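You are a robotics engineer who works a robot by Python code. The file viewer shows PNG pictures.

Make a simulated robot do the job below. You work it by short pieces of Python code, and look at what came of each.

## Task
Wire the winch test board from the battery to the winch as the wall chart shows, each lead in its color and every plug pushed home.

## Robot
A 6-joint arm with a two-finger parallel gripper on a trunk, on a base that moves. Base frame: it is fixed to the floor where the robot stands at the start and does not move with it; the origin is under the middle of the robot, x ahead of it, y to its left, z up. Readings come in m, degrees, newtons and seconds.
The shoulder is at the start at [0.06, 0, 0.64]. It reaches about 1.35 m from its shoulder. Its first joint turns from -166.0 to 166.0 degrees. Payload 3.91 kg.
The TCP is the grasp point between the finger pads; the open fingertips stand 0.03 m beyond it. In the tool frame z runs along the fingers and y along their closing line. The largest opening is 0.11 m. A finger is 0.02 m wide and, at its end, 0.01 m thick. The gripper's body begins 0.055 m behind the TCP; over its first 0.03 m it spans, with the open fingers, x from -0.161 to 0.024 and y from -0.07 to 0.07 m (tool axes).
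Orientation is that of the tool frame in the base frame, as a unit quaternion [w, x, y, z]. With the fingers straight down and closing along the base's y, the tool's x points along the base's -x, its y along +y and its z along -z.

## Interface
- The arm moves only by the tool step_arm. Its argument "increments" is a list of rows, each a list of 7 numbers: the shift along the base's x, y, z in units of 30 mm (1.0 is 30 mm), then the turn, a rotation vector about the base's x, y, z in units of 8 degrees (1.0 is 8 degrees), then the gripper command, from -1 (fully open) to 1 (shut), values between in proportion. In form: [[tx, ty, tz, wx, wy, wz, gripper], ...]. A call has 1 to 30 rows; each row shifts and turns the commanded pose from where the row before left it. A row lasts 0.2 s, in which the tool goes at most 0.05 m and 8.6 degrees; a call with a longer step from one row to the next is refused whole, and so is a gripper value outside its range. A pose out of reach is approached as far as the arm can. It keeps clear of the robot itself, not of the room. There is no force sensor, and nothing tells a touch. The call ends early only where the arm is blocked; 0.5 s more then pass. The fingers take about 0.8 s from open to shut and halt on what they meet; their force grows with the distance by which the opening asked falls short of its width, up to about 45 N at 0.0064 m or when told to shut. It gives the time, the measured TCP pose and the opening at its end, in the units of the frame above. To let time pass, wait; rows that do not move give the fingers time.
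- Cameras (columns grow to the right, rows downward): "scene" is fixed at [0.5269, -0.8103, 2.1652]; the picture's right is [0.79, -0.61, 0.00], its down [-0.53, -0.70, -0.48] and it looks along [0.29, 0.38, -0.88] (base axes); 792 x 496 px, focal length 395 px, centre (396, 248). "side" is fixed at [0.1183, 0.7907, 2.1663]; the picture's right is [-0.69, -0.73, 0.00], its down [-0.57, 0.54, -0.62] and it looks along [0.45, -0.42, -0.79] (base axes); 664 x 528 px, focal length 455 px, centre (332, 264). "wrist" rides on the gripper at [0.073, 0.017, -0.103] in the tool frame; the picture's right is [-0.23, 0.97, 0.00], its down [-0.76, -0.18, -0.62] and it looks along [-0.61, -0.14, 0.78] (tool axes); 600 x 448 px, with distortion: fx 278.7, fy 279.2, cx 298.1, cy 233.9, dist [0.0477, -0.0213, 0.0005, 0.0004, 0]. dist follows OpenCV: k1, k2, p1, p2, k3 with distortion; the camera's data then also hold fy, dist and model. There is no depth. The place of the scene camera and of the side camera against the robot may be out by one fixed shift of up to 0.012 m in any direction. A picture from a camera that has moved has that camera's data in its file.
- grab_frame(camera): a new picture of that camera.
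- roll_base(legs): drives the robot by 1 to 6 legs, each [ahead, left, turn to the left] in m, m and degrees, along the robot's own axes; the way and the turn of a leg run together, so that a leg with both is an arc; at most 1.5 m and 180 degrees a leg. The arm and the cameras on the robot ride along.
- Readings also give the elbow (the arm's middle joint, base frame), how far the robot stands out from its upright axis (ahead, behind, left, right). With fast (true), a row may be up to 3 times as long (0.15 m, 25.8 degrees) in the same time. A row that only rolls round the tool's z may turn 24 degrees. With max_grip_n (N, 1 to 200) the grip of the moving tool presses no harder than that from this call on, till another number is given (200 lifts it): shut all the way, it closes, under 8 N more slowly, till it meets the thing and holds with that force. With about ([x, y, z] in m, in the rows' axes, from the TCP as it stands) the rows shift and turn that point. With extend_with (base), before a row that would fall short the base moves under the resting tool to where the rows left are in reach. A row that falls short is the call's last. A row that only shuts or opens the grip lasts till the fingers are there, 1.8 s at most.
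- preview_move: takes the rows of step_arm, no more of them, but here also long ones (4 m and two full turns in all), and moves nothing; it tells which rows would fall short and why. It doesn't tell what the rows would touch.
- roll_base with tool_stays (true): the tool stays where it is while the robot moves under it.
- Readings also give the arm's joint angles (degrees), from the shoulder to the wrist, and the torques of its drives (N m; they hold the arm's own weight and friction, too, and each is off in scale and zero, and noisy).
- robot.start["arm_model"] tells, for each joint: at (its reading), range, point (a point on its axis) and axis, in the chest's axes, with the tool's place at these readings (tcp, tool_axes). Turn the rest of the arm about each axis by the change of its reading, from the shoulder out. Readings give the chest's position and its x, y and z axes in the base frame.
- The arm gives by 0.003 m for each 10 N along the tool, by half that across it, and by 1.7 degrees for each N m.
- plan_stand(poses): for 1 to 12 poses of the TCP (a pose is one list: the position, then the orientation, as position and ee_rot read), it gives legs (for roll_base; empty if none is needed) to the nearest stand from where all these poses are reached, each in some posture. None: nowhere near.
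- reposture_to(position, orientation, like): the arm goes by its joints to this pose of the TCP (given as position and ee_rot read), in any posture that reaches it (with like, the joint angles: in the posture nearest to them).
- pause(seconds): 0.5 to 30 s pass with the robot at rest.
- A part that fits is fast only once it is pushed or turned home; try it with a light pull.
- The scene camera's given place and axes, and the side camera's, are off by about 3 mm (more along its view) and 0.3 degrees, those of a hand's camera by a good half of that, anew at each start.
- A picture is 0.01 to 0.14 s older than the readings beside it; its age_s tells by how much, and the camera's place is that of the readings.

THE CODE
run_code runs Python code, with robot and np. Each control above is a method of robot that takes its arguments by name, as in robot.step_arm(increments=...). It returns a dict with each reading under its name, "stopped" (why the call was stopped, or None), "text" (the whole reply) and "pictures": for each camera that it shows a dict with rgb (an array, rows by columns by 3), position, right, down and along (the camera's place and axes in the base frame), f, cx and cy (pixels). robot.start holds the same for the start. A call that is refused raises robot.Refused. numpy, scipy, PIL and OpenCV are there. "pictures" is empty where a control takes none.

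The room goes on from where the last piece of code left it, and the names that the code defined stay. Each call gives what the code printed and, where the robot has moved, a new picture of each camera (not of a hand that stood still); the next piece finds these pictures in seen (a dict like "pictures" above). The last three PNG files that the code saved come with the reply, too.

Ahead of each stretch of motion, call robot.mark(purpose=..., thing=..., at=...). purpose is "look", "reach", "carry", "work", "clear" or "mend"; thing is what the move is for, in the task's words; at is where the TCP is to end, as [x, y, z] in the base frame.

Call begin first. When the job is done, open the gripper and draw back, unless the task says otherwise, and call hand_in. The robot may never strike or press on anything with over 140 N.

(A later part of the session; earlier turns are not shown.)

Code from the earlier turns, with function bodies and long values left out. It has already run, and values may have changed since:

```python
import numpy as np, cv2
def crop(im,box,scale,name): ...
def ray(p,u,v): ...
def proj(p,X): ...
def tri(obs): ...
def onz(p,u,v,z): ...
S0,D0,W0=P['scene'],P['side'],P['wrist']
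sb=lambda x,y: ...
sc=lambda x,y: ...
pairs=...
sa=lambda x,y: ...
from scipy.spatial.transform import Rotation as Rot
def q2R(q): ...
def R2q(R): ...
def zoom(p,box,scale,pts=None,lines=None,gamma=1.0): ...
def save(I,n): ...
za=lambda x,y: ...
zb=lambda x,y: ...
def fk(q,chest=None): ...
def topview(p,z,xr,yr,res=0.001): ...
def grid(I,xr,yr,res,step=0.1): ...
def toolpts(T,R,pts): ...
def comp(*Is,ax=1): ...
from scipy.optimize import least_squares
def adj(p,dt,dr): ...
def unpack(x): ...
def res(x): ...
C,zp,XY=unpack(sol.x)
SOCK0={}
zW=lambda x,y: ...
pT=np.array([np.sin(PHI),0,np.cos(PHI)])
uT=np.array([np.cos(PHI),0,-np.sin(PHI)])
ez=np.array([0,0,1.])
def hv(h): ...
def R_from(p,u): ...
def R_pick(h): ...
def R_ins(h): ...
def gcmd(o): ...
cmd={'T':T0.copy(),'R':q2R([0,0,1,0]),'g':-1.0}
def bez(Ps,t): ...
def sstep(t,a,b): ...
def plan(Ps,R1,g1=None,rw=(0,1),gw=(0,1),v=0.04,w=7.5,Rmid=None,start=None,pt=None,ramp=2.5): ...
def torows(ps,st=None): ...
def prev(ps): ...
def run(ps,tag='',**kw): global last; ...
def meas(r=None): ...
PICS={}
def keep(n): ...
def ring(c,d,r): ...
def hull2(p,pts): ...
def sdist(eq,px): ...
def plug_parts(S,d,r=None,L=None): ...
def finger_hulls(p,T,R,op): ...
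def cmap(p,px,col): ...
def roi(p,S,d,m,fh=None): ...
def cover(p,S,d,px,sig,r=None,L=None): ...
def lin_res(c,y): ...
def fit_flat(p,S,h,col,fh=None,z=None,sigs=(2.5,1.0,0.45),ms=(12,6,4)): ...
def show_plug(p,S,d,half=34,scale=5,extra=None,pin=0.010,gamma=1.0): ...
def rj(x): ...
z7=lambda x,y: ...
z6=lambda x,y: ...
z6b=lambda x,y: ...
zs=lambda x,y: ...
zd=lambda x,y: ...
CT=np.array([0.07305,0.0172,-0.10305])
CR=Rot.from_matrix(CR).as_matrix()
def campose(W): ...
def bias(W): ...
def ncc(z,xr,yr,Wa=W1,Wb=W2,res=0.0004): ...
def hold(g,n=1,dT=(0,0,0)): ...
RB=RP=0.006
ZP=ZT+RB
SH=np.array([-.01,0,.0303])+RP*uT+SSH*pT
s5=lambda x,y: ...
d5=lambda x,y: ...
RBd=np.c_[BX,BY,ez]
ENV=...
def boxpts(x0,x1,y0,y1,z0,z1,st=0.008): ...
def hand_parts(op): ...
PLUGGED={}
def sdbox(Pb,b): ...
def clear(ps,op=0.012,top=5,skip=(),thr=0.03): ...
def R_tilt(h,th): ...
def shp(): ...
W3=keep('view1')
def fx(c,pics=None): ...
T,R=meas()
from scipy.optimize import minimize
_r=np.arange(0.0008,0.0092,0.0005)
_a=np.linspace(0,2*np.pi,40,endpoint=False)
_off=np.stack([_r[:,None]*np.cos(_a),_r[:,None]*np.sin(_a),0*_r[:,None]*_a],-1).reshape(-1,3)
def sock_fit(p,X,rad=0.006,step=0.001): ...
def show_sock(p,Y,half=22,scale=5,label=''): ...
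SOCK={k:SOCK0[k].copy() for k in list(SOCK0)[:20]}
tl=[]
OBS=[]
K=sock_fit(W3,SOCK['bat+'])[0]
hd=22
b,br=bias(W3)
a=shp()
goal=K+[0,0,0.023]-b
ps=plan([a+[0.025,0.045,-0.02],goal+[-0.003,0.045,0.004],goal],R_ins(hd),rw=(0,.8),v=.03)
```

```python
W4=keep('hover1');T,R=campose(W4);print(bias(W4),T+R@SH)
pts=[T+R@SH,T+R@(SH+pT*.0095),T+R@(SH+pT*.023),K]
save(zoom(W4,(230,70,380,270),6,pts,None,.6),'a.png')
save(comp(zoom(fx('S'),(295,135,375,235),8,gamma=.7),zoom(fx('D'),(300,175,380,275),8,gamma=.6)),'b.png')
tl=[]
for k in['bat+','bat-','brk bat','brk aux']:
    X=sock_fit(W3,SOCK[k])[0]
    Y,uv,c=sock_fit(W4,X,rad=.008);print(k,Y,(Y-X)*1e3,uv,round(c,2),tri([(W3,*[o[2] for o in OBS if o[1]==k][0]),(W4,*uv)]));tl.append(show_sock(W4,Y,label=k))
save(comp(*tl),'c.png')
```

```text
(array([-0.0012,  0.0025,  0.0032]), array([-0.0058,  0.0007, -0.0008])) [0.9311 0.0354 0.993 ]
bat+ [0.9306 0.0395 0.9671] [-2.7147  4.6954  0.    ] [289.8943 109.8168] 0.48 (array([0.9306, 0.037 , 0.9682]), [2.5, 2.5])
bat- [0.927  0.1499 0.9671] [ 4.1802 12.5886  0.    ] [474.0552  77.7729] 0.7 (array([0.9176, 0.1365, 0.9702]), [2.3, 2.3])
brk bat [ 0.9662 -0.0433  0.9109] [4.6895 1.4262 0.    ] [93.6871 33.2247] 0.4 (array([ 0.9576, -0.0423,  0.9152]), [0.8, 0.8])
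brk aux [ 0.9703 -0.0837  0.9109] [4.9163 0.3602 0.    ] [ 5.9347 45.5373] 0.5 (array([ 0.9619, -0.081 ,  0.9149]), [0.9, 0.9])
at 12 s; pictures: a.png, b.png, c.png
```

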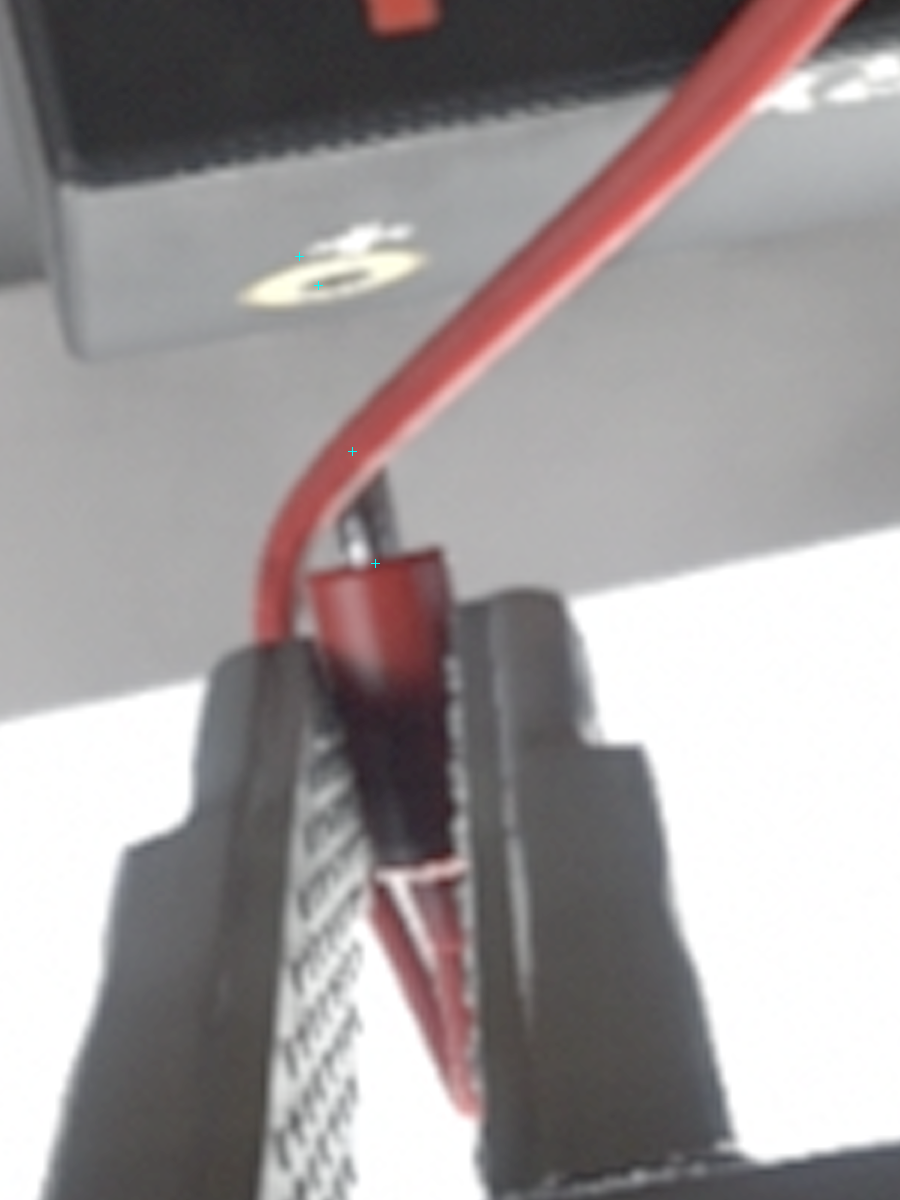

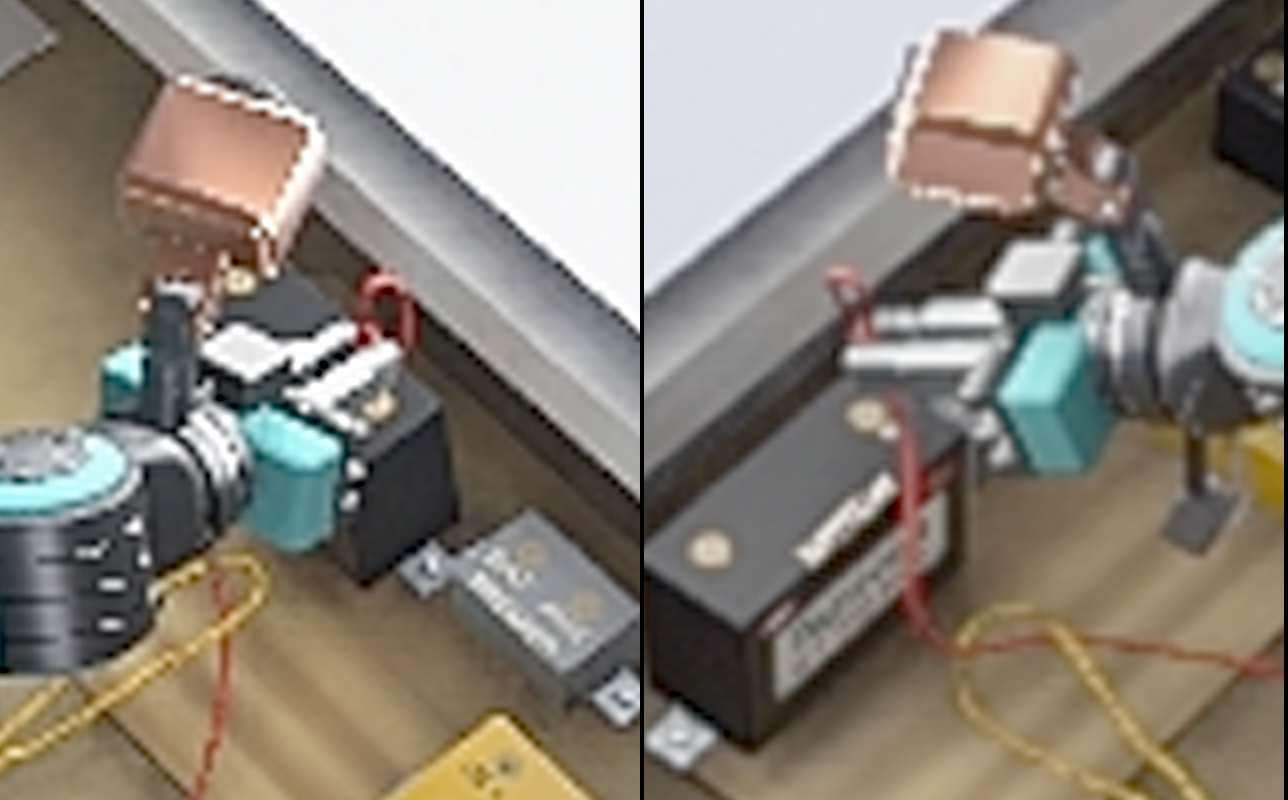

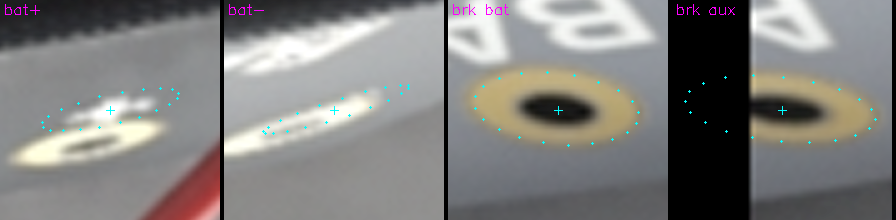

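```python
def ticks(I,box,scale,st=10):
    I=np.ascontiguousarray(I)
    for x in range(int(np.ceil(box[0]/st))*st,int(box[2]),st):
        cv2.line(I,(int((x-box[0])*scale),0),(int((x-box[0])*scale),6),(0,255,0),1)
        if x%(2*st)==0: cv2.putText(I,str(x),(int((x-box[0])*scale)-12,18),0,.38,(0,255,0),1)
    for y in range(int(np.ceil(box[1]/st))*st,int(box[3]),st):
        cv2.line(I,(0,int((y-box[1])*scale)),(6,int((y-box[1])*scale)),(0,255,0),1)
        if y%(2*st)==0: cv2.putText(I,str(y),(8,int((y-box[1])*scale)+4),0,.38,(0,255,0),1)
    return I
save(comp(zoom(W4,(430,0,600,100),7,gamma=.7),zoom(W4,(0,0,170,80),7,gamma=.7),ax=0),'a.png')
def blob(p,box,f):
    x0,y0,x1,y1=box;v=f(p['rgb'][y0:y1,x0:x1].astype(float));lo=np.percentile(v,20);hi=np.percentile(v,97)
    w=np.clip((v-lo)/(hi-lo)-.25,0,.5);Y,X=np.mgrid[y0:y1,x0:x1];return np.array([(w*X).sum(),(w*Y).sum()])/w.sum()
red=lambda v:v[...,0]-v[...,1];lum=lambda v:v[...,1]
print(blob(W3,(263,42,290,64),red),blob(W4,(268,26,320,80),red),blob(W3,(418,0,452,15),lum),blob(W4,(518,2,558,27),lum))
```

```text
[276.581   52.7526] [293.5695  52.5858] [434.5822   6.9844] [537.6453  13.2748]
at 12 s; pictures: a.png
```

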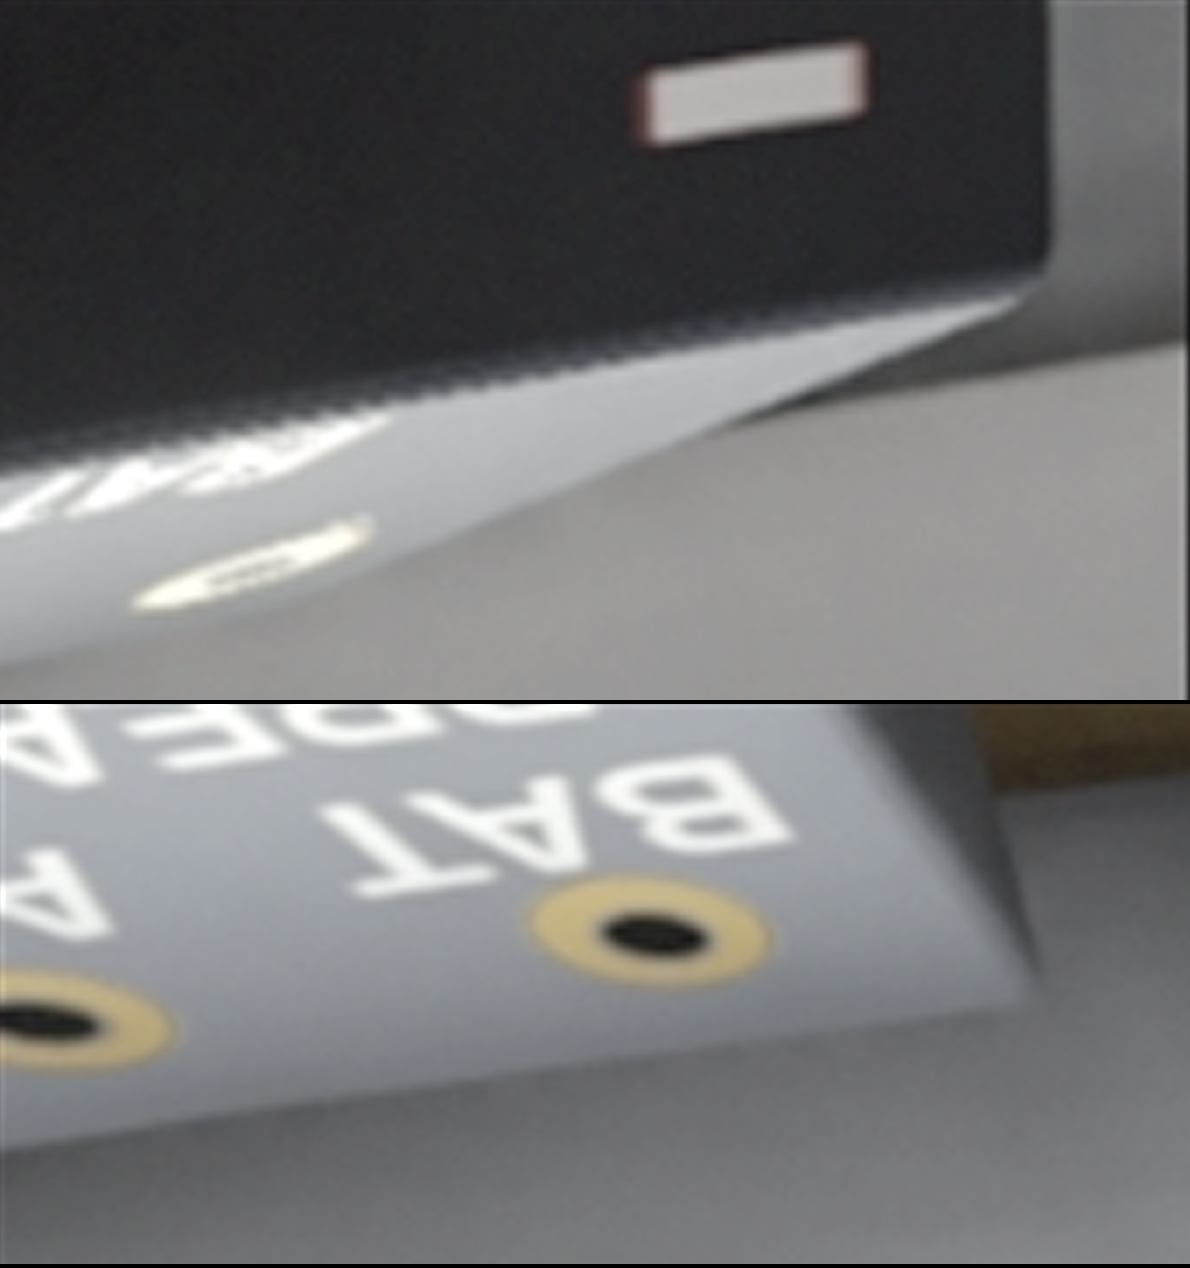

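```python
GROUPS={'bat':['bat-','bat+'],'brk':['brk bat','brk aux'],'con':['in+','in-','out+','out-'],'ctr':['B+','B-','IN','COM','OUT','MA','MB'],'win':['wA','wB'],'rec':['rIN','rCOM','rOUT']}
GOF={k:g for g,ks in GROUPS.items() for k in ks}
LM={k:v.copy() for k,v in SOCK.items()}
OB={}   # (picture, landmark) -> (uv, sigma)
for k in SOCK:
    a,b=pairs[k];OB[('S',k)]=(np.array(sb(*a))-.4,.4);OB[('D',k)]=(np.array(sc(*b))-.4,.4)
for n,k,uv in OBS: OB[(n,k)]=(uv,.2)
OB[('view1','bat+')]=(np.array([291.3,112.4]),.35)
OB[('hover1','bat+')]=(np.array([230+334/6,70+278/6]),.25);OB[('hover1','bat-')]=(np.array([430+250/7,573/7]),.3)
OB[('hover1','brk bat')]=(np.array([93.69,33.22]),.2);OB[('hover1','brk aux')]=(np.array([5.6,45.5]),.4)
OB[('view1','plus')]=(np.array([276.58,52.75]),.25);OB[('hover1','plus')]=(np.array([293.57,52.6]),.3)
OB[('view1','minus')]=(np.array([434.8,7.0]),.3);OB[('hover1','minus')]=(np.array([537.65,13.3]),.3)
for k in('plus','minus'): LM[k]=tri([(W3,*OB[('view1',k)][0]),(W4,*OB[('hover1',k)][0])])[0]
for n in PICS: PICS[n].setdefault('epoch',0);PICS[n].setdefault('free',n!='down1')
EPOCH=0
STATE={'pose':{},'mount':np.zeros(6),'fix':np.zeros(15),'cb':{},'ep':{}}
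def rv(v): return Rot.from_rotvec(v).as_matrix()
def logR(R): return Rot.from_matrix(R).as_rotvec()
def camfrom(T,R,m,W):
    A=R@rv(m[3:])@CR;return dict(W,position=T+R@(CT+m[:3]),right=A[:,0],down=A[:,1],along=A[:,2])
from scipy.sparse import lil_matrix
def BAfit(verbose=True):
    names=sorted({n for n,k in OB if n not in 'SD'});lms=sorted({k for n,k in OB});eps=sorted({PICS[n]['epoch'] for n in names})
    ix={};x0=[]
    def add(k,v): ix[k]=slice(len(x0),len(x0)+len(v));x0.extend(v)
    add('mount',STATE['mount']);add('fix',STATE['fix'])
    for e in eps: add(('cb',e),STATE['cb'].get(e,np.zeros(3)));add(('ep',e),STATE['ep'].get(e,np.zeros(3)))
    for g in GROUPS: add(('z',g),[LM[GROUPS[g][0]][2]])
    for k in lms: add(('l',k),LM[k][:2] if k in GOF else LM[k])
    pri={}
    for n in names:
        Pn=PICS[n];Tc,Rc=campose(Pn['wrist']);Tr,Rr=meas(Pn['r']);pri[n]=(Tc,Rc,Tr,Rr);add(('p',n),STATE['pose'].get(n,np.zeros(6)))
    by={n:[k for k in lms if (n,k) in OB] for n in names+['S','D']}
    def getl(x,k): return np.r_[x[ix[('l',k)]],x[ix[('z',GOF[k])]]] if k in GOF else x[ix[('l',k)]]
    def tool(x,n):
        d=x[ix[('p',n)]];T=pri[n][0]+d[:3];R=rv(d[3:])@pri[n][1];e=x[ix[('ep',PICS[n]['epoch'])]]
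        E=rv([0,0,e[2]]);c=np.array([.9,-.2,0]);return T,R,E@(T-c)+c+[e[0],e[1],0],E@R
    def blocks(x,only=None):
        out=[];m=x[ix['mount']];f=x[ix['fix']]
        for n in names:
            T,R,Tw,Rw=tool(x,n);Tc,Rc,Tr,Rr=pri[n];Pn=PICS[n];cam=camfrom(Tw,Rw,m,Pn['wrist'])
            r=[(T+R@CT-Pn['wrist']['position'])/.0006,logR(R@Rc.T)/.002,(T-Tr)/.0006,logR(R@Rr.T)/.002]
            if Pn['free']: r+=[(T-Pn['cmd']['T']-x[ix[('cb',Pn['epoch'])]])/.001,logR(R@Pn['cmd']['R'].T)/.003]
            out.append((np.concatenate(r),[('p',n),('cb',Pn['epoch'])]))
            uv=proj(cam,[getl(x,k) for k in by[n]])
            for k,u in zip(by[n],uv): out.append(((u-OB[(n,k)][0])/OB[(n,k)][1],[('p',n),'mount',('ep',Pn['epoch']),('l',k)]+([('z',GOF[k])] if k in GOF else []),(n,k)))
        for n,p,o in(('S',S0,3),('D',D0,9)):
            cam=adj(p,f[:3]+f[o:o+3],f[o+3:o+6]);uv=proj(cam,[getl(x,k) for k in by[n]])
            for k,u in zip(by[n],uv): out.append(((u-OB[(n,k)][0])/OB[(n,k)][1],['fix',('l',k)]+([('z',GOF[k])] if k in GOF else []),(n,k)))
        out.append((m/np.array([.0007,.0005,.001,.003,.003,.003]),['mount']))
        out.append((f/np.array([.006]*3+([.003]*3+[.004]*3)*2),['fix']))
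        for e in eps: out.append((x[ix[('cb',e)]]/.004,[('cb',e)]));out.append((x[ix[('ep',e)]]/(1e-5 if e==0 else .003),[('ep',e)]))
        return out
    x0=np.array(x0,float);B=blocks(x0);Sp=lil_matrix((sum(len(b[0]) for b in B),len(x0)),dtype=int);i=0
    for b in B:
        for k in b[1]: Sp[i:i+len(b[0]),ix[k]]=1
        i+=len(b[0])
    from scipy.optimize._numdiff import approx_derivative,group_columns
    Sp=Sp.tocsc();grp=group_columns(Sp);fun=lambda x:np.concatenate([b[0] for b in blocks(x)]);x=x0
    for it in range(5):
        r=fun(x);J=approx_derivative(fun,x,method='2-point',abs_step=1e-7,f0=r,sparsity=(Sp,grp)).toarray()
        w=np.ones_like(r) if it==0 else 1/np.sqrt(np.maximum(1,np.abs(r)/2.0));Jw=J*w[:,None]
        Hh=Jw.T@Jw;dx=-np.linalg.solve(Hh,Jw.T@(r*w));x=x+dx
        if np.abs(dx).max()<2e-5: break
    cov=np.linalg.inv(Hh)
    STATE['mount']=x[ix['mount']];STATE['fix']=f=x[ix['fix']]
    for e in eps: STATE['cb'][e]=x[ix[('cb',e)]];STATE['ep'][e]=x[ix[('ep',e)]]
    for k in lms: LM[k]=getl(x,k)
    for n in names:
        STATE['pose'][n]=x[ix[('p',n)]];_,_,T,R=tool(x,n);PICS[n]['tool']=(T,R);PICS[n]['cam']=camfrom(T,R,STATE['mount'],PICS[n]['wrist'])
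    C['S']=adj(S0,f[:3]+f[3:6],f[6:9]);C['D']=adj(D0,f[:3]+f[9:12],f[12:15])
    B=blocks(x);bad=[(b[2],b[0].round(1).tolist()) for b in B if len(b)>2 and np.abs(b[0]).max()>3 and b[2][0] not in 'SD']
    if verbose: print('BA rms',round(float(np.sqrt(np.mean(fun(x)**2))),2),'mount',(STATE['mount']*1e3).round(1),'cb',(STATE['cb'][eps[-1]]*1e3).round(1),'ep',(STATE['ep'][eps[-1]]*1e3).round(1),'bad',bad)
    def offs(n,k,shc):
        """socket minus plug shoulder (shc: shoulder in the camera frame); value and sigma"""
        def g(x):
            _,_,T,R=tool(x,n);cam=camfrom(T,R,x[ix['mount']],PICS[n]['wrist'])
            return getl(x,k)-(cam['position']+np.c_[cam['right'],cam['down'],cam['along']]@shc)
        Jg=approx_derivative(g,x,method='2-point',abs_step=1e-7);return g(x),np.sqrt(np.diag(Jg@cov@Jg.T))
    return offs
offs=BAfit()
for k in['bat+','bat-','brk bat','brk aux','in+']: print(k,LM[k],LM[k]@RBd)
for n in('view1','hover1'): print(n,STATE['pose'][n]*1e3)
shc=CR.T@(SH-CT);print(shc,offs('hover1','bat+',shc))
# fingertip corners in the camera frame, from the two openings
fingobs=[(-1,0.11,(130+394/6,170+141/6),(130+491/6,170+311/6)),(-1,0.0317,(200+379/6,130+297/6),(200+445/6,130+470/6))]
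camT=dict(W0,position=CT,right=CR[:,0],down=CR[:,1],along=CR[:,2])
for j in(2,3):
    print(tri([(dict(camT,position=CT-np.array([0,o[0]*o[1]/2,0])),*o[j]) for o in fingobs]))
print(tri([(dict(camT,position=CT-np.array([0,o/2,0])),*uv) for o,uv in[(0.11,(380+(851-720)/6,130+118/6)),(0.0317,(200+745/6,130+218/6)),(-0.11,(130+394/6,170+141/6)),(-0.0317,(200+379/6,130+297/6))]]))
```

```text
BA rms 0.56 mount [ 0.   0.1 -1.4 -1.7  0.2 -0.7] cb [-0.7  2.2  1.1] ep [-0.  0. -0.] bad []
bat+ [0.9318 0.0366 0.9683] [ 0.9307 -0.0586  0.9683]
bat- [0.9213 0.1391 0.9683] [0.9307 0.0445 0.9683]
brk bat [ 0.9598 -0.043   0.9122] [ 0.9504 -0.1406  0.9122]
brk aux [ 0.9637 -0.0823  0.9122] [ 0.9503 -0.1801  0.9122]
in+ [ 0.8835 -0.1347  0.9126] [ 0.8651 -0.2241  0.9126]
view1 [-0.8315  0.9424  0.2459  0.5817  0.7283  0.1414]
hover1 [-0.3044 -0.905  -1.5129  0.9669  1.0612  1.3887]
[-0.0029 -0.0367  0.1464] (array([ 0.0024,  0.0021, -0.0237]), array([0.0007, 0.0002, 0.0002]))
(array([ 0.0086, -0.0015,  0.0329]), [0.1, 0.1])
(array([-0.0114, -0.0011,  0.0335]), [0.4, 0.4])
(array([ 0.0095, -0.0005,  0.0306]), [0.3, 0.5, 0.2, 0.5])
at 12 s; pictures: none, as the robot has not moved
```

```python
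def shc_from(uv,clr=0.0003):
    m=STATE['mount'];cam=camfrom(np.zeros(3),np.eye(3),m,W0);o,d=ray(cam,*uv)
    t=((np.array([-.01,0,.0303])@uT+RP-clr)-o@uT)/(d@uT);X=o+t*d
    return np.c_[cam['right'],cam['down'],cam['along']].T@(X-o),X
shc,X=shc_from((230+377/6,70+562/6));print(X,SH)
d,sg=offs('hover1','bat+',shc);print(d,sg)
robot.mark(purpose='work',thing='push red plug into BATTERY +',at=[float(x) for x in cmd['T']+d])
a=shp();seat=a+d
ps=plan([seat+[0,0,.016],seat+[0,0,.014],seat+[0,0,.005]],cmd['R'],v=.006,ramp=1.5)
r=run(ps,'half1')
W=robot.grab_frame(camera='wrist')['pictures']['wrist'];print(bias(W))
save(zoom(W,(230,90,380,250),6,None,None,.6),'a.png')
```

```text
[0.0124 0.0004 0.0345] [0.0129 0.     0.0344]
[ 0.001   0.0015 -0.0236] [0.0007 0.0002 0.0002]
half1 n 5 t 13.7 err mm [-0.7  3.9  2.8] deg [-0.04 -0.38  0.08] open 0.011 q [3.6, 9.1, 0.0, 99.3, 70.6, 24.4, -80.4] tq [-0.5, -33.44, 0.9, -16.75, 0.24, -0.3, 0.33] 
(array([-0.0011,  0.003 ,  0.0059]), array([ 0.0002, -0.0054,  0.001 ]))
at 14 s; pictures: scene, wrist, side, a.png
```

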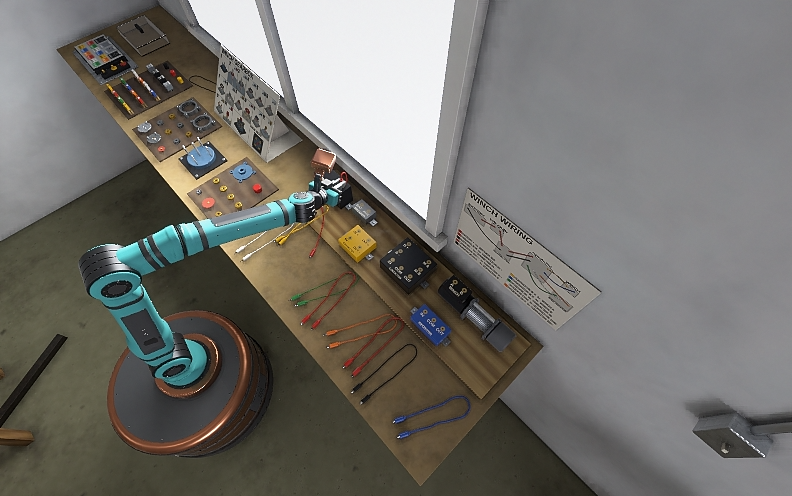

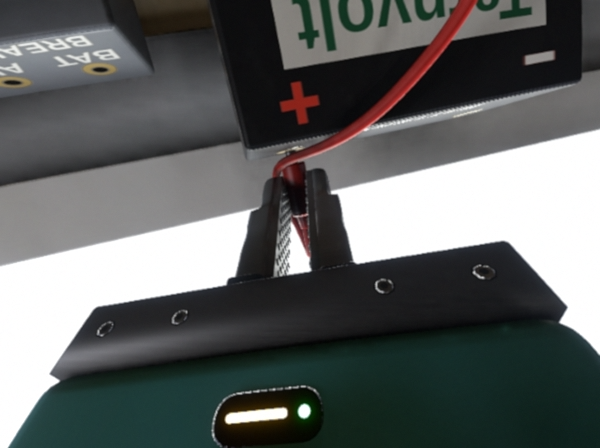

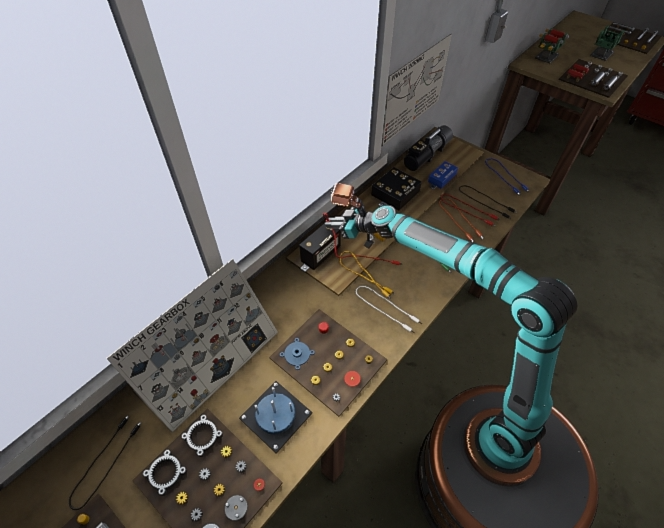

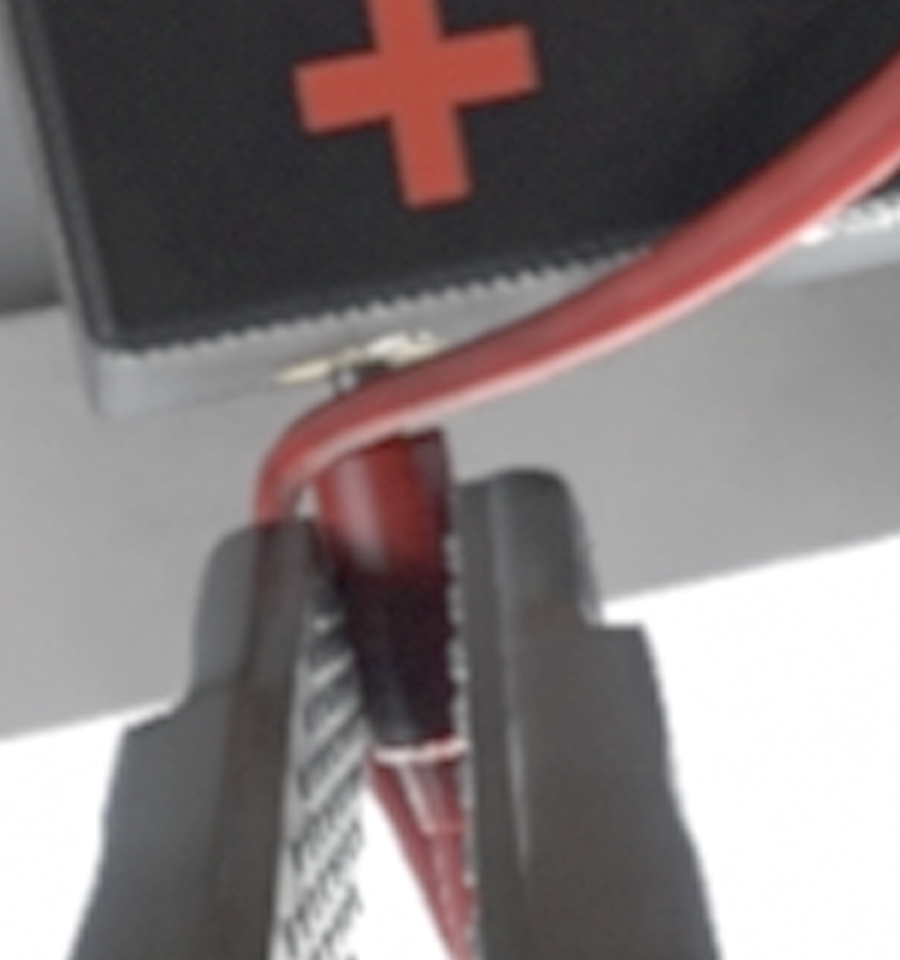

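```python
keep('half1');PICS['half1'].update(epoch=0,free=False)
ps=plan([seat+[0,0,-.004]],cmd['R'],v=.004,ramp=1);ps+=ps[-1:]
r=run(ps,'home1')
W=robot.grab_frame(camera='wrist')['pictures']['wrist'];print(bias(W))
save(zoom(W,(230,110,380,250),6,None,None,.6),'a.png')
```

```text
home1 n 5 t 15.1 err mm [-1.8  2.5  5.6] deg [ 0.1  -0.61  0.13] open 0.011 q [3.6, 9.3, 0.0, 100.0, 73.7, 24.2, -83.5] tq [0.51, -26.1, 1.44, -11.69, -0.88, -0.31, 0.6] 
(array([-0.0009,  0.0033,  0.0068]), array([ 0.0011, -0.0112,  0.0016]))
at 15 s; pictures: scene, wrist, side, a.png
```

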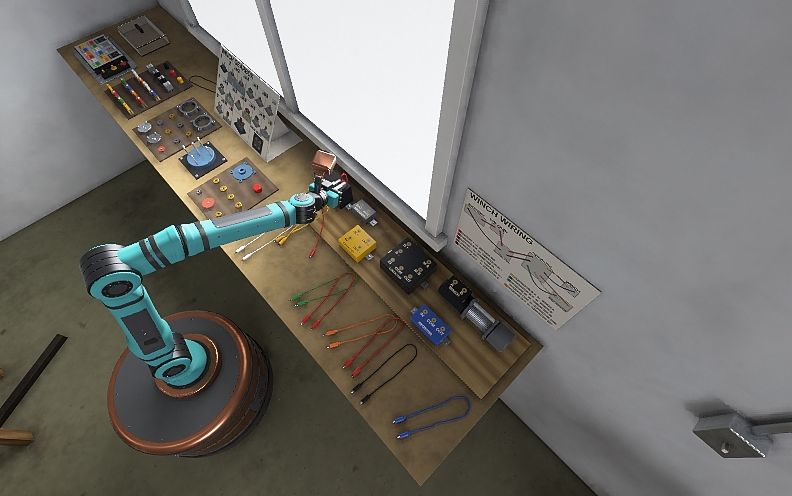

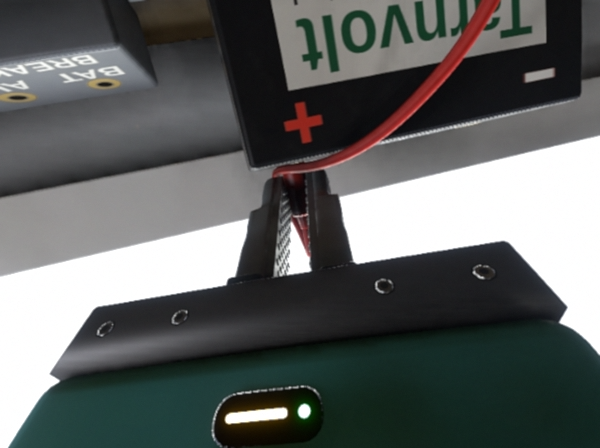

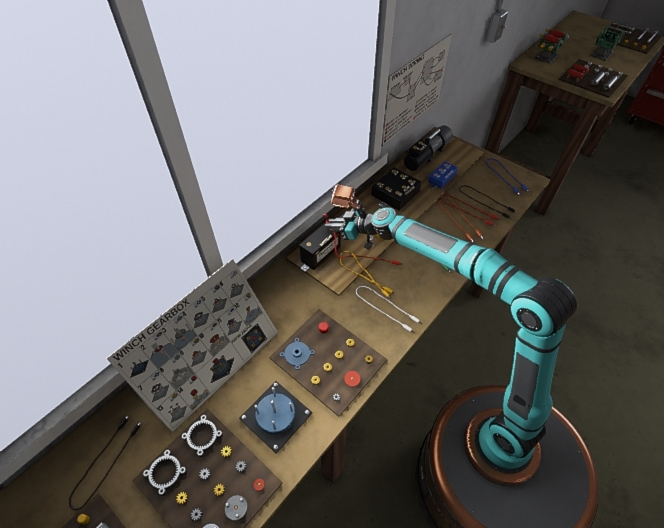

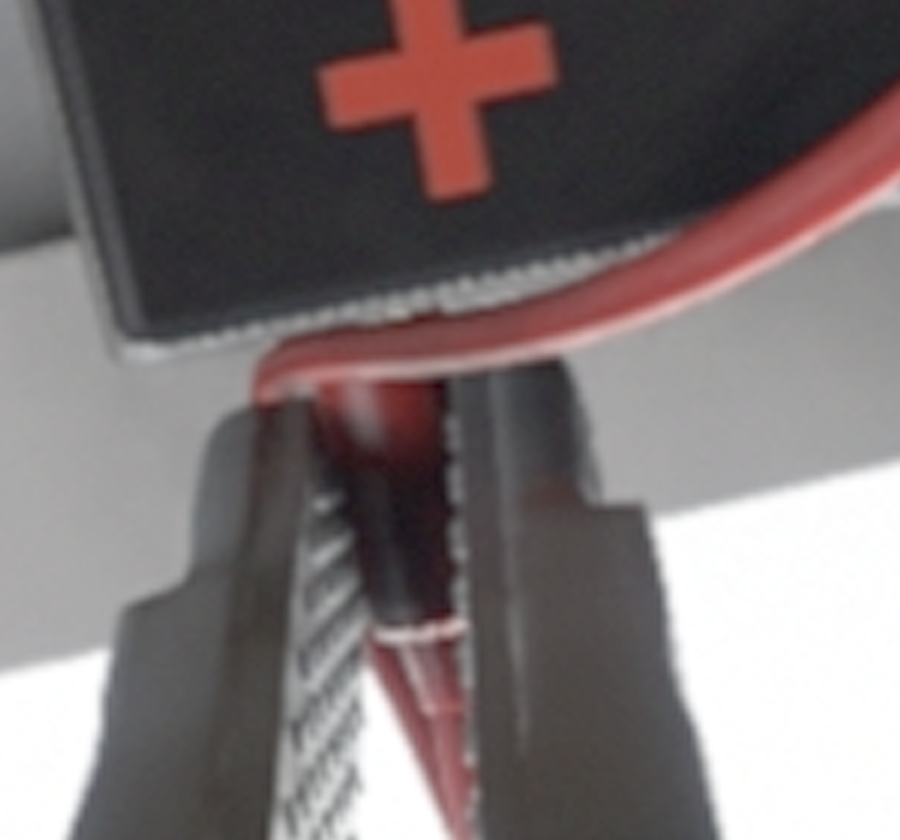

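```python
def pnp(W,obs,T,R,st=.002,sr=.005):
    def f(x):
        cam=camfrom(T+x[:3],rv(x[3:])@R,STATE['mount'],W)
        return np.r_[((proj(cam,[LM[k] for k in obs])-np.array(list(obs.values())))/.25).ravel(),x[:3]/st,x[3:]/sr]
    so=least_squares(f,np.zeros(6),x_scale=1e-3,loss='soft_l1',f_scale=2);return T+so.x[:3],rv(so.x[3:])@R,so.fun[:-6].round(1)
def bat_obs(W):
    T,R=campose(W);cam=camfrom(T,R,STATE['mount'],W);o={}
    u,v=proj(cam,LM['plus'])[0].round().astype(int);o['plus']=blob(W,(u-25,v-25,u+25,v+25),red)
    u,v=proj(cam,LM['minus'])[0].round().astype(int);o['minus']=blob(W,(u-20,v-12,u+20,v+12),lum)
    for k in('brk bat','brk aux'): o[k]=sock_fit(cam,LM[k],rad=.008)[1]
    return o
def gap(W):
    T,R,e=pnp(W,bat_obs(W),*campose(W));return ((T+R@X-LM['bat+'])*1e3).round(2),e
print(gap(PICS['half1']['wrist']));print(gap(seen['wrist']))
ps=plan([seat+[0,0,-.007]],cmd['R'],v=.004,ramp=1);ps+=ps[-1:]
r=run(ps,'home1b')
W=robot.grab_frame(camera='wrist')['pictures']['wrist'];print(gap(W))
save(zoom(W,(240,140,360,240),6,None,None,.6),'a.png')
```

```text
(array([0.77, 0.43, 6.91]), array([ 0. ,  0.6, -0.1, -0.4,  0.3, -0.1, -0.2, -0.2]))
(array([0.18, 0.28, 0.25]), array([-0.1,  0.3, -0. , -0.2,  0.4,  0.1, -0.3, -0.2]))
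home1b n 3 t 15.8 err mm [-2.1  2.5  8.4] deg [ 0.2  -1.01 -0.12] open 0.011 q [3.6, 9.3, 0.0, 100.2, 75.1, 24.0, -84.9] tq [-0.25, -23.38, 0.89, -7.65, -1.2, 0.01, 0.61] 
(array([0.16, 0.27, 0.17]), array([-0. ,  0.3, -0. , -0.2,  0.1, -0.1, -0.1, -0.1]))
at 16 s; pictures: scene, wrist, side, a.png
```

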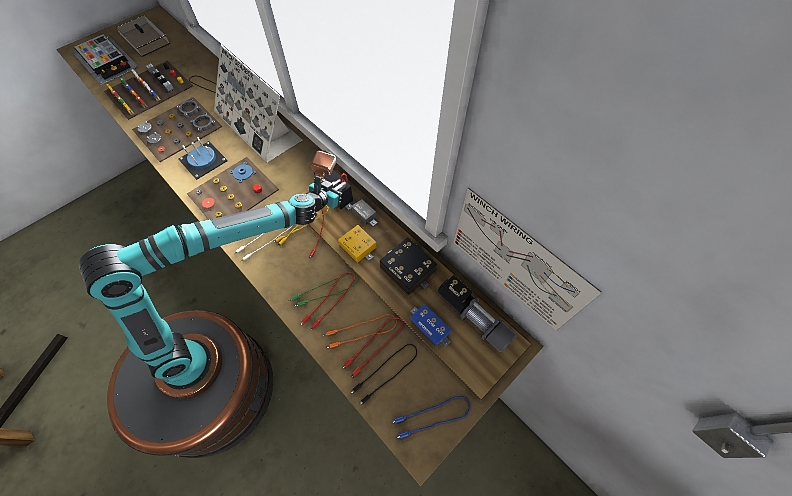

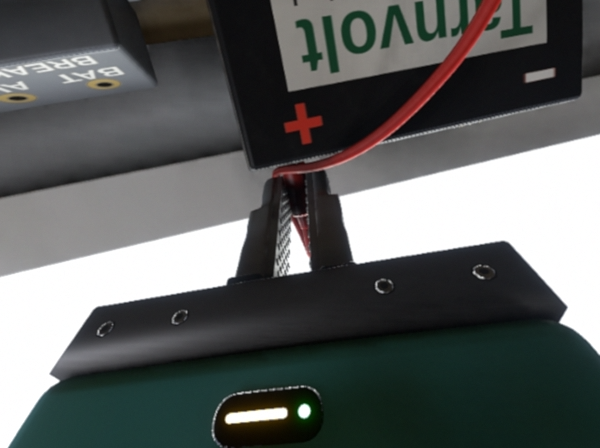

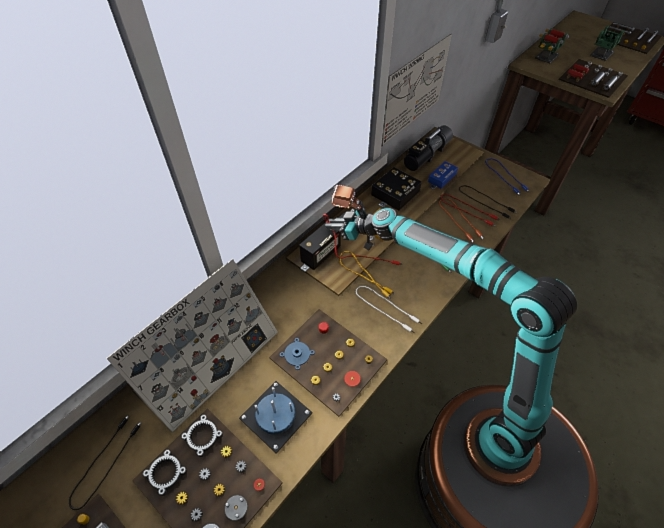

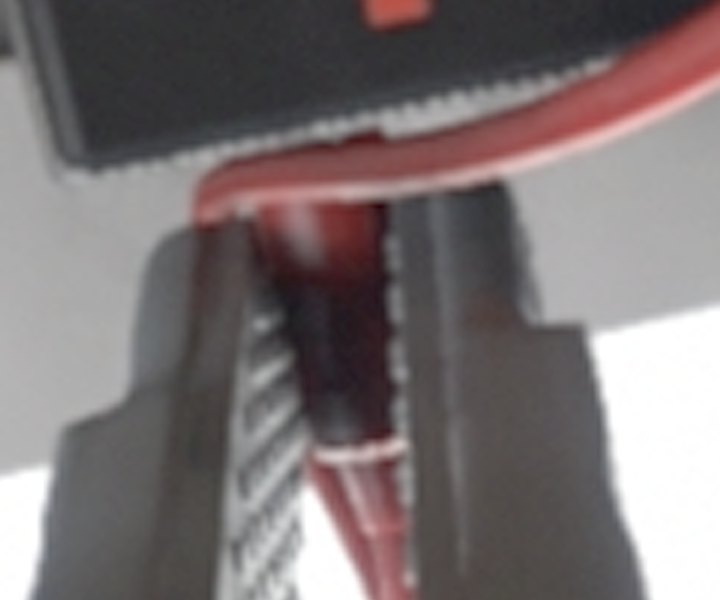

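```python
ps=plan([seat+[0,0,.0015]],cmd['R'],v=.005,ramp=1);ps+=ps[-1:]
r=run(ps,'pull1')
W=robot.grab_frame(camera='wrist')['pictures']['wrist'];print(gap(W))
def tops(xr,yr,res=0.0005,z=None,st=0.05,which='SD',gamma=.75):
    out=[]
    for c in which:
        I=topview(fx(c),z or ZP,xr,yr,res);I=(255*(I/255.)**(gamma if c=='S' else gamma-.15)).astype(np.uint8);out.append(grid(I,xr,yr,res,st))
    return comp(*out)
save(tops((0.55,0.92),(-0.2,0.13)),'a.png')
for c in 'SD': print(fit_flat(fx(c),(0.65,-0.085),22,'red',sigs=(1.5,.6,.4),ms=(6,4,3)))
```

```text
pull1 n 4 t 16.7 err mm [-1.4  2.6  0.5] deg [0.03 0.05 0.04] open 0.011 q [3.6, 9.3, 0.0, 99.6, 71.3, 24.5, -81.0] tq [1.24, -37.41, 1.19, -20.98, 1.01, -0.92, 0.03] 
(array([0.28, 0.29, 0.23]), array([-0.1, -0. ,  0. , -0.1,  0.4,  0.2, -0.3, -0.1]))
(array([ 0.7099, -0.1517,  0.866 ]), np.float64(322.69873483506717), 0.9084162437986683)
(array([ 0.7212, -0.0784,  0.866 ]), np.float64(209.8253864605485), 0.3405105109014813)
at 17 s; pictures: scene, wrist, side, a.png
```

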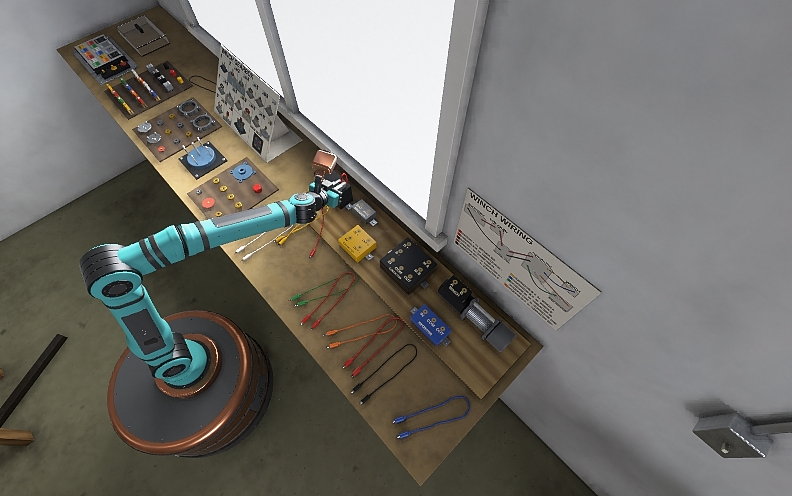

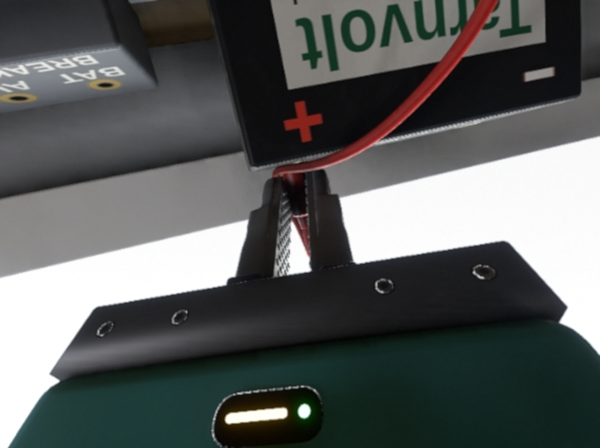

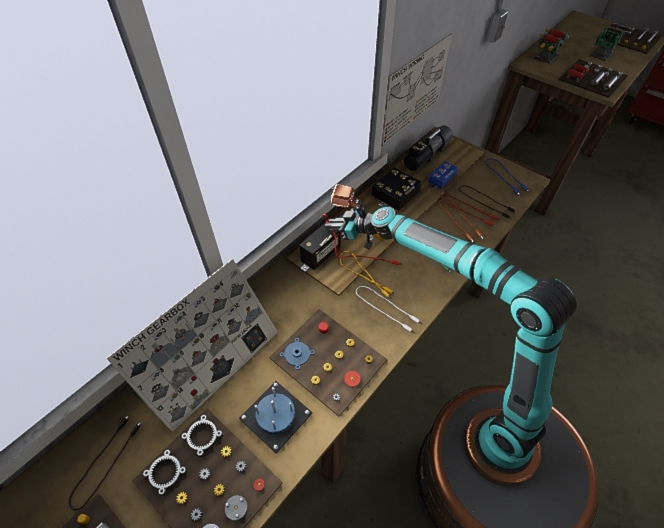

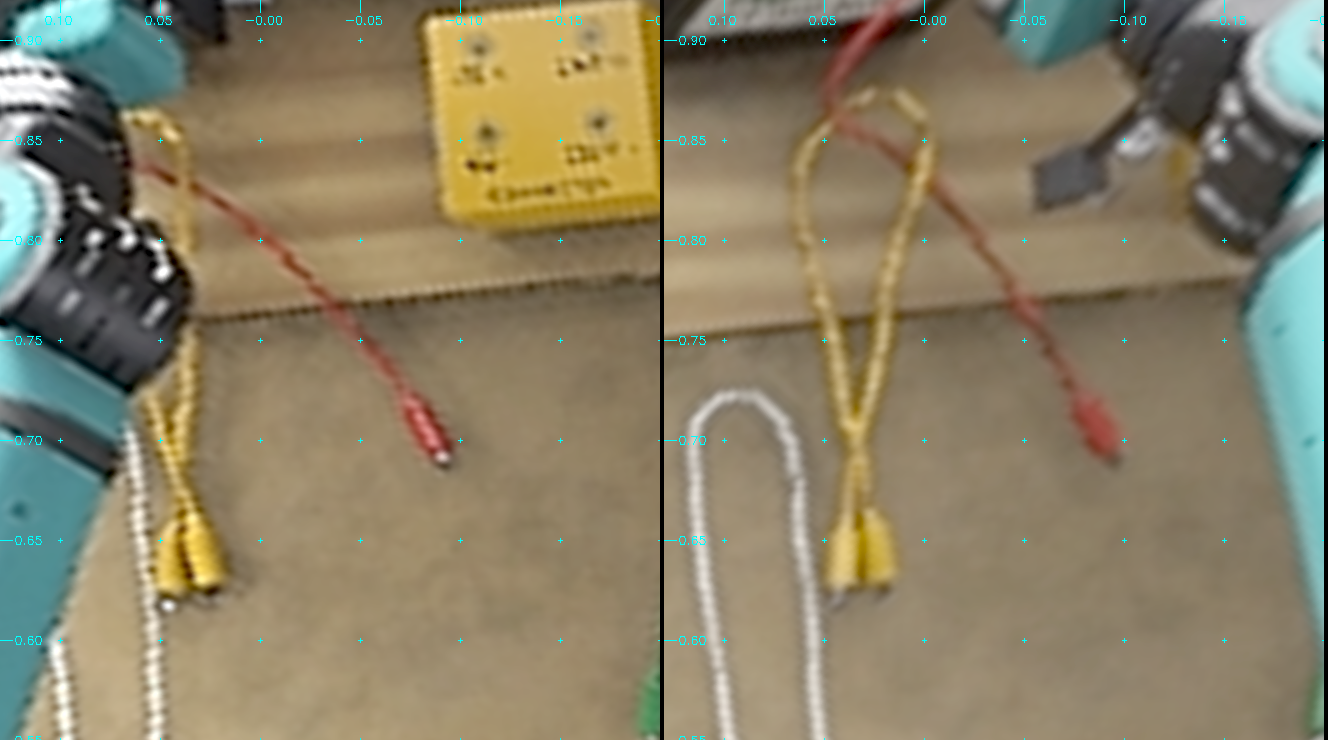

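```python
PLUGGED['bat+']=LM['bat+'].copy()
ENV.update(battery=(0.894,0.955,-0.083,0.069,0.86,0.9685),breaker=(0.916,0.969,-0.205,-0.118,0.86,0.9125),connector=(0.787,0.882,-0.305,-0.198,0.86,0.9125),contactor=(0.834,0.975,-0.52,-0.375,0.86,0.930),receiver=(0.773,0.841,-0.716,-0.586,0.86,0.910),winchtop=(0.91,0.965,-0.686,-0.597,0.86,0.984))
CB0=np.array([-0.0007,0.0022,0.0008])
def fl(v): return [float(x) for x in v]
def leave(S,h,hd,op=0.028,up=0.045,back=0.08,rw=(0.3,1),mid=None,Rmid=None):
    g=gcmd(op);p0=hold(g,1);a=shp();goal=np.array([S[0],S[1],ZP+up])-CB0
    cps=[a-back*hv(hd)+[0,0,.025],a-1.8*back*hv(hd)+[0,0,.06]]+(mid or [])+[goal+[0,0,.07]-.02*hv(h),goal]
    return p0,plan(cps,R_pick(h),g,rw=rw,start=p0[-1],Rmid=Rmid)
S=np.array([0.694,-0.090,ZP]);h=30
p0,ps=leave(S,h,22)
fin=[{'T':S-R_pick(h)@SH,'R':R_pick(h),'g':0}]
print(len(ps),clear(ps,.028),prev(p0+ps),clear(fin,.028))
robot.mark(purpose='clear',thing='red plug in BATTERY +',at=fl(ps[3]['T']))
run(p0,'open')
robot.mark(purpose='reach',thing='red lead, second plug',at=fl(fin[0]['T']))
r=run(ps,'pre')
```

```text
18 [(('fingers', 'plug bat+'), 4, 0), (('fingers', 'battery'), 6, 0), (('housing', 'battery'), 19, 17)] every row is in reach [(('fingers', 'table'), 0, 0), (('housing', 'board'), 11, 0), (('housing', 'table'), 19, 0), (('housing', 'battery'), 19, 0), (('body', 'connector'), 23, 0)]
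open n 1 t 17.3 err mm [-1.1  1.5  1.6] deg [0.11 0.17 0.11] open 0.0281 q [3.6, 9.2, 0.0, 99.6, 71.0, 24.6, -80.7] tq [-1.08, -37.23, 0.78, -19.8, 0.58, -0.48, 0.34] 
pre n 18 t 21.6 err mm [-3.7  2.3  1.6] deg [ 0.23  0.05 -0.01] open 0.0282 q [2.6, 13.4, 0.0, 89.7, -13.2, 98.0, -32.1] tq [-0.58, -40.78, 1.11, -19.32, 0.01, 0.17, 0.31]
at 22 s; pictures: scene, wrist, side
```

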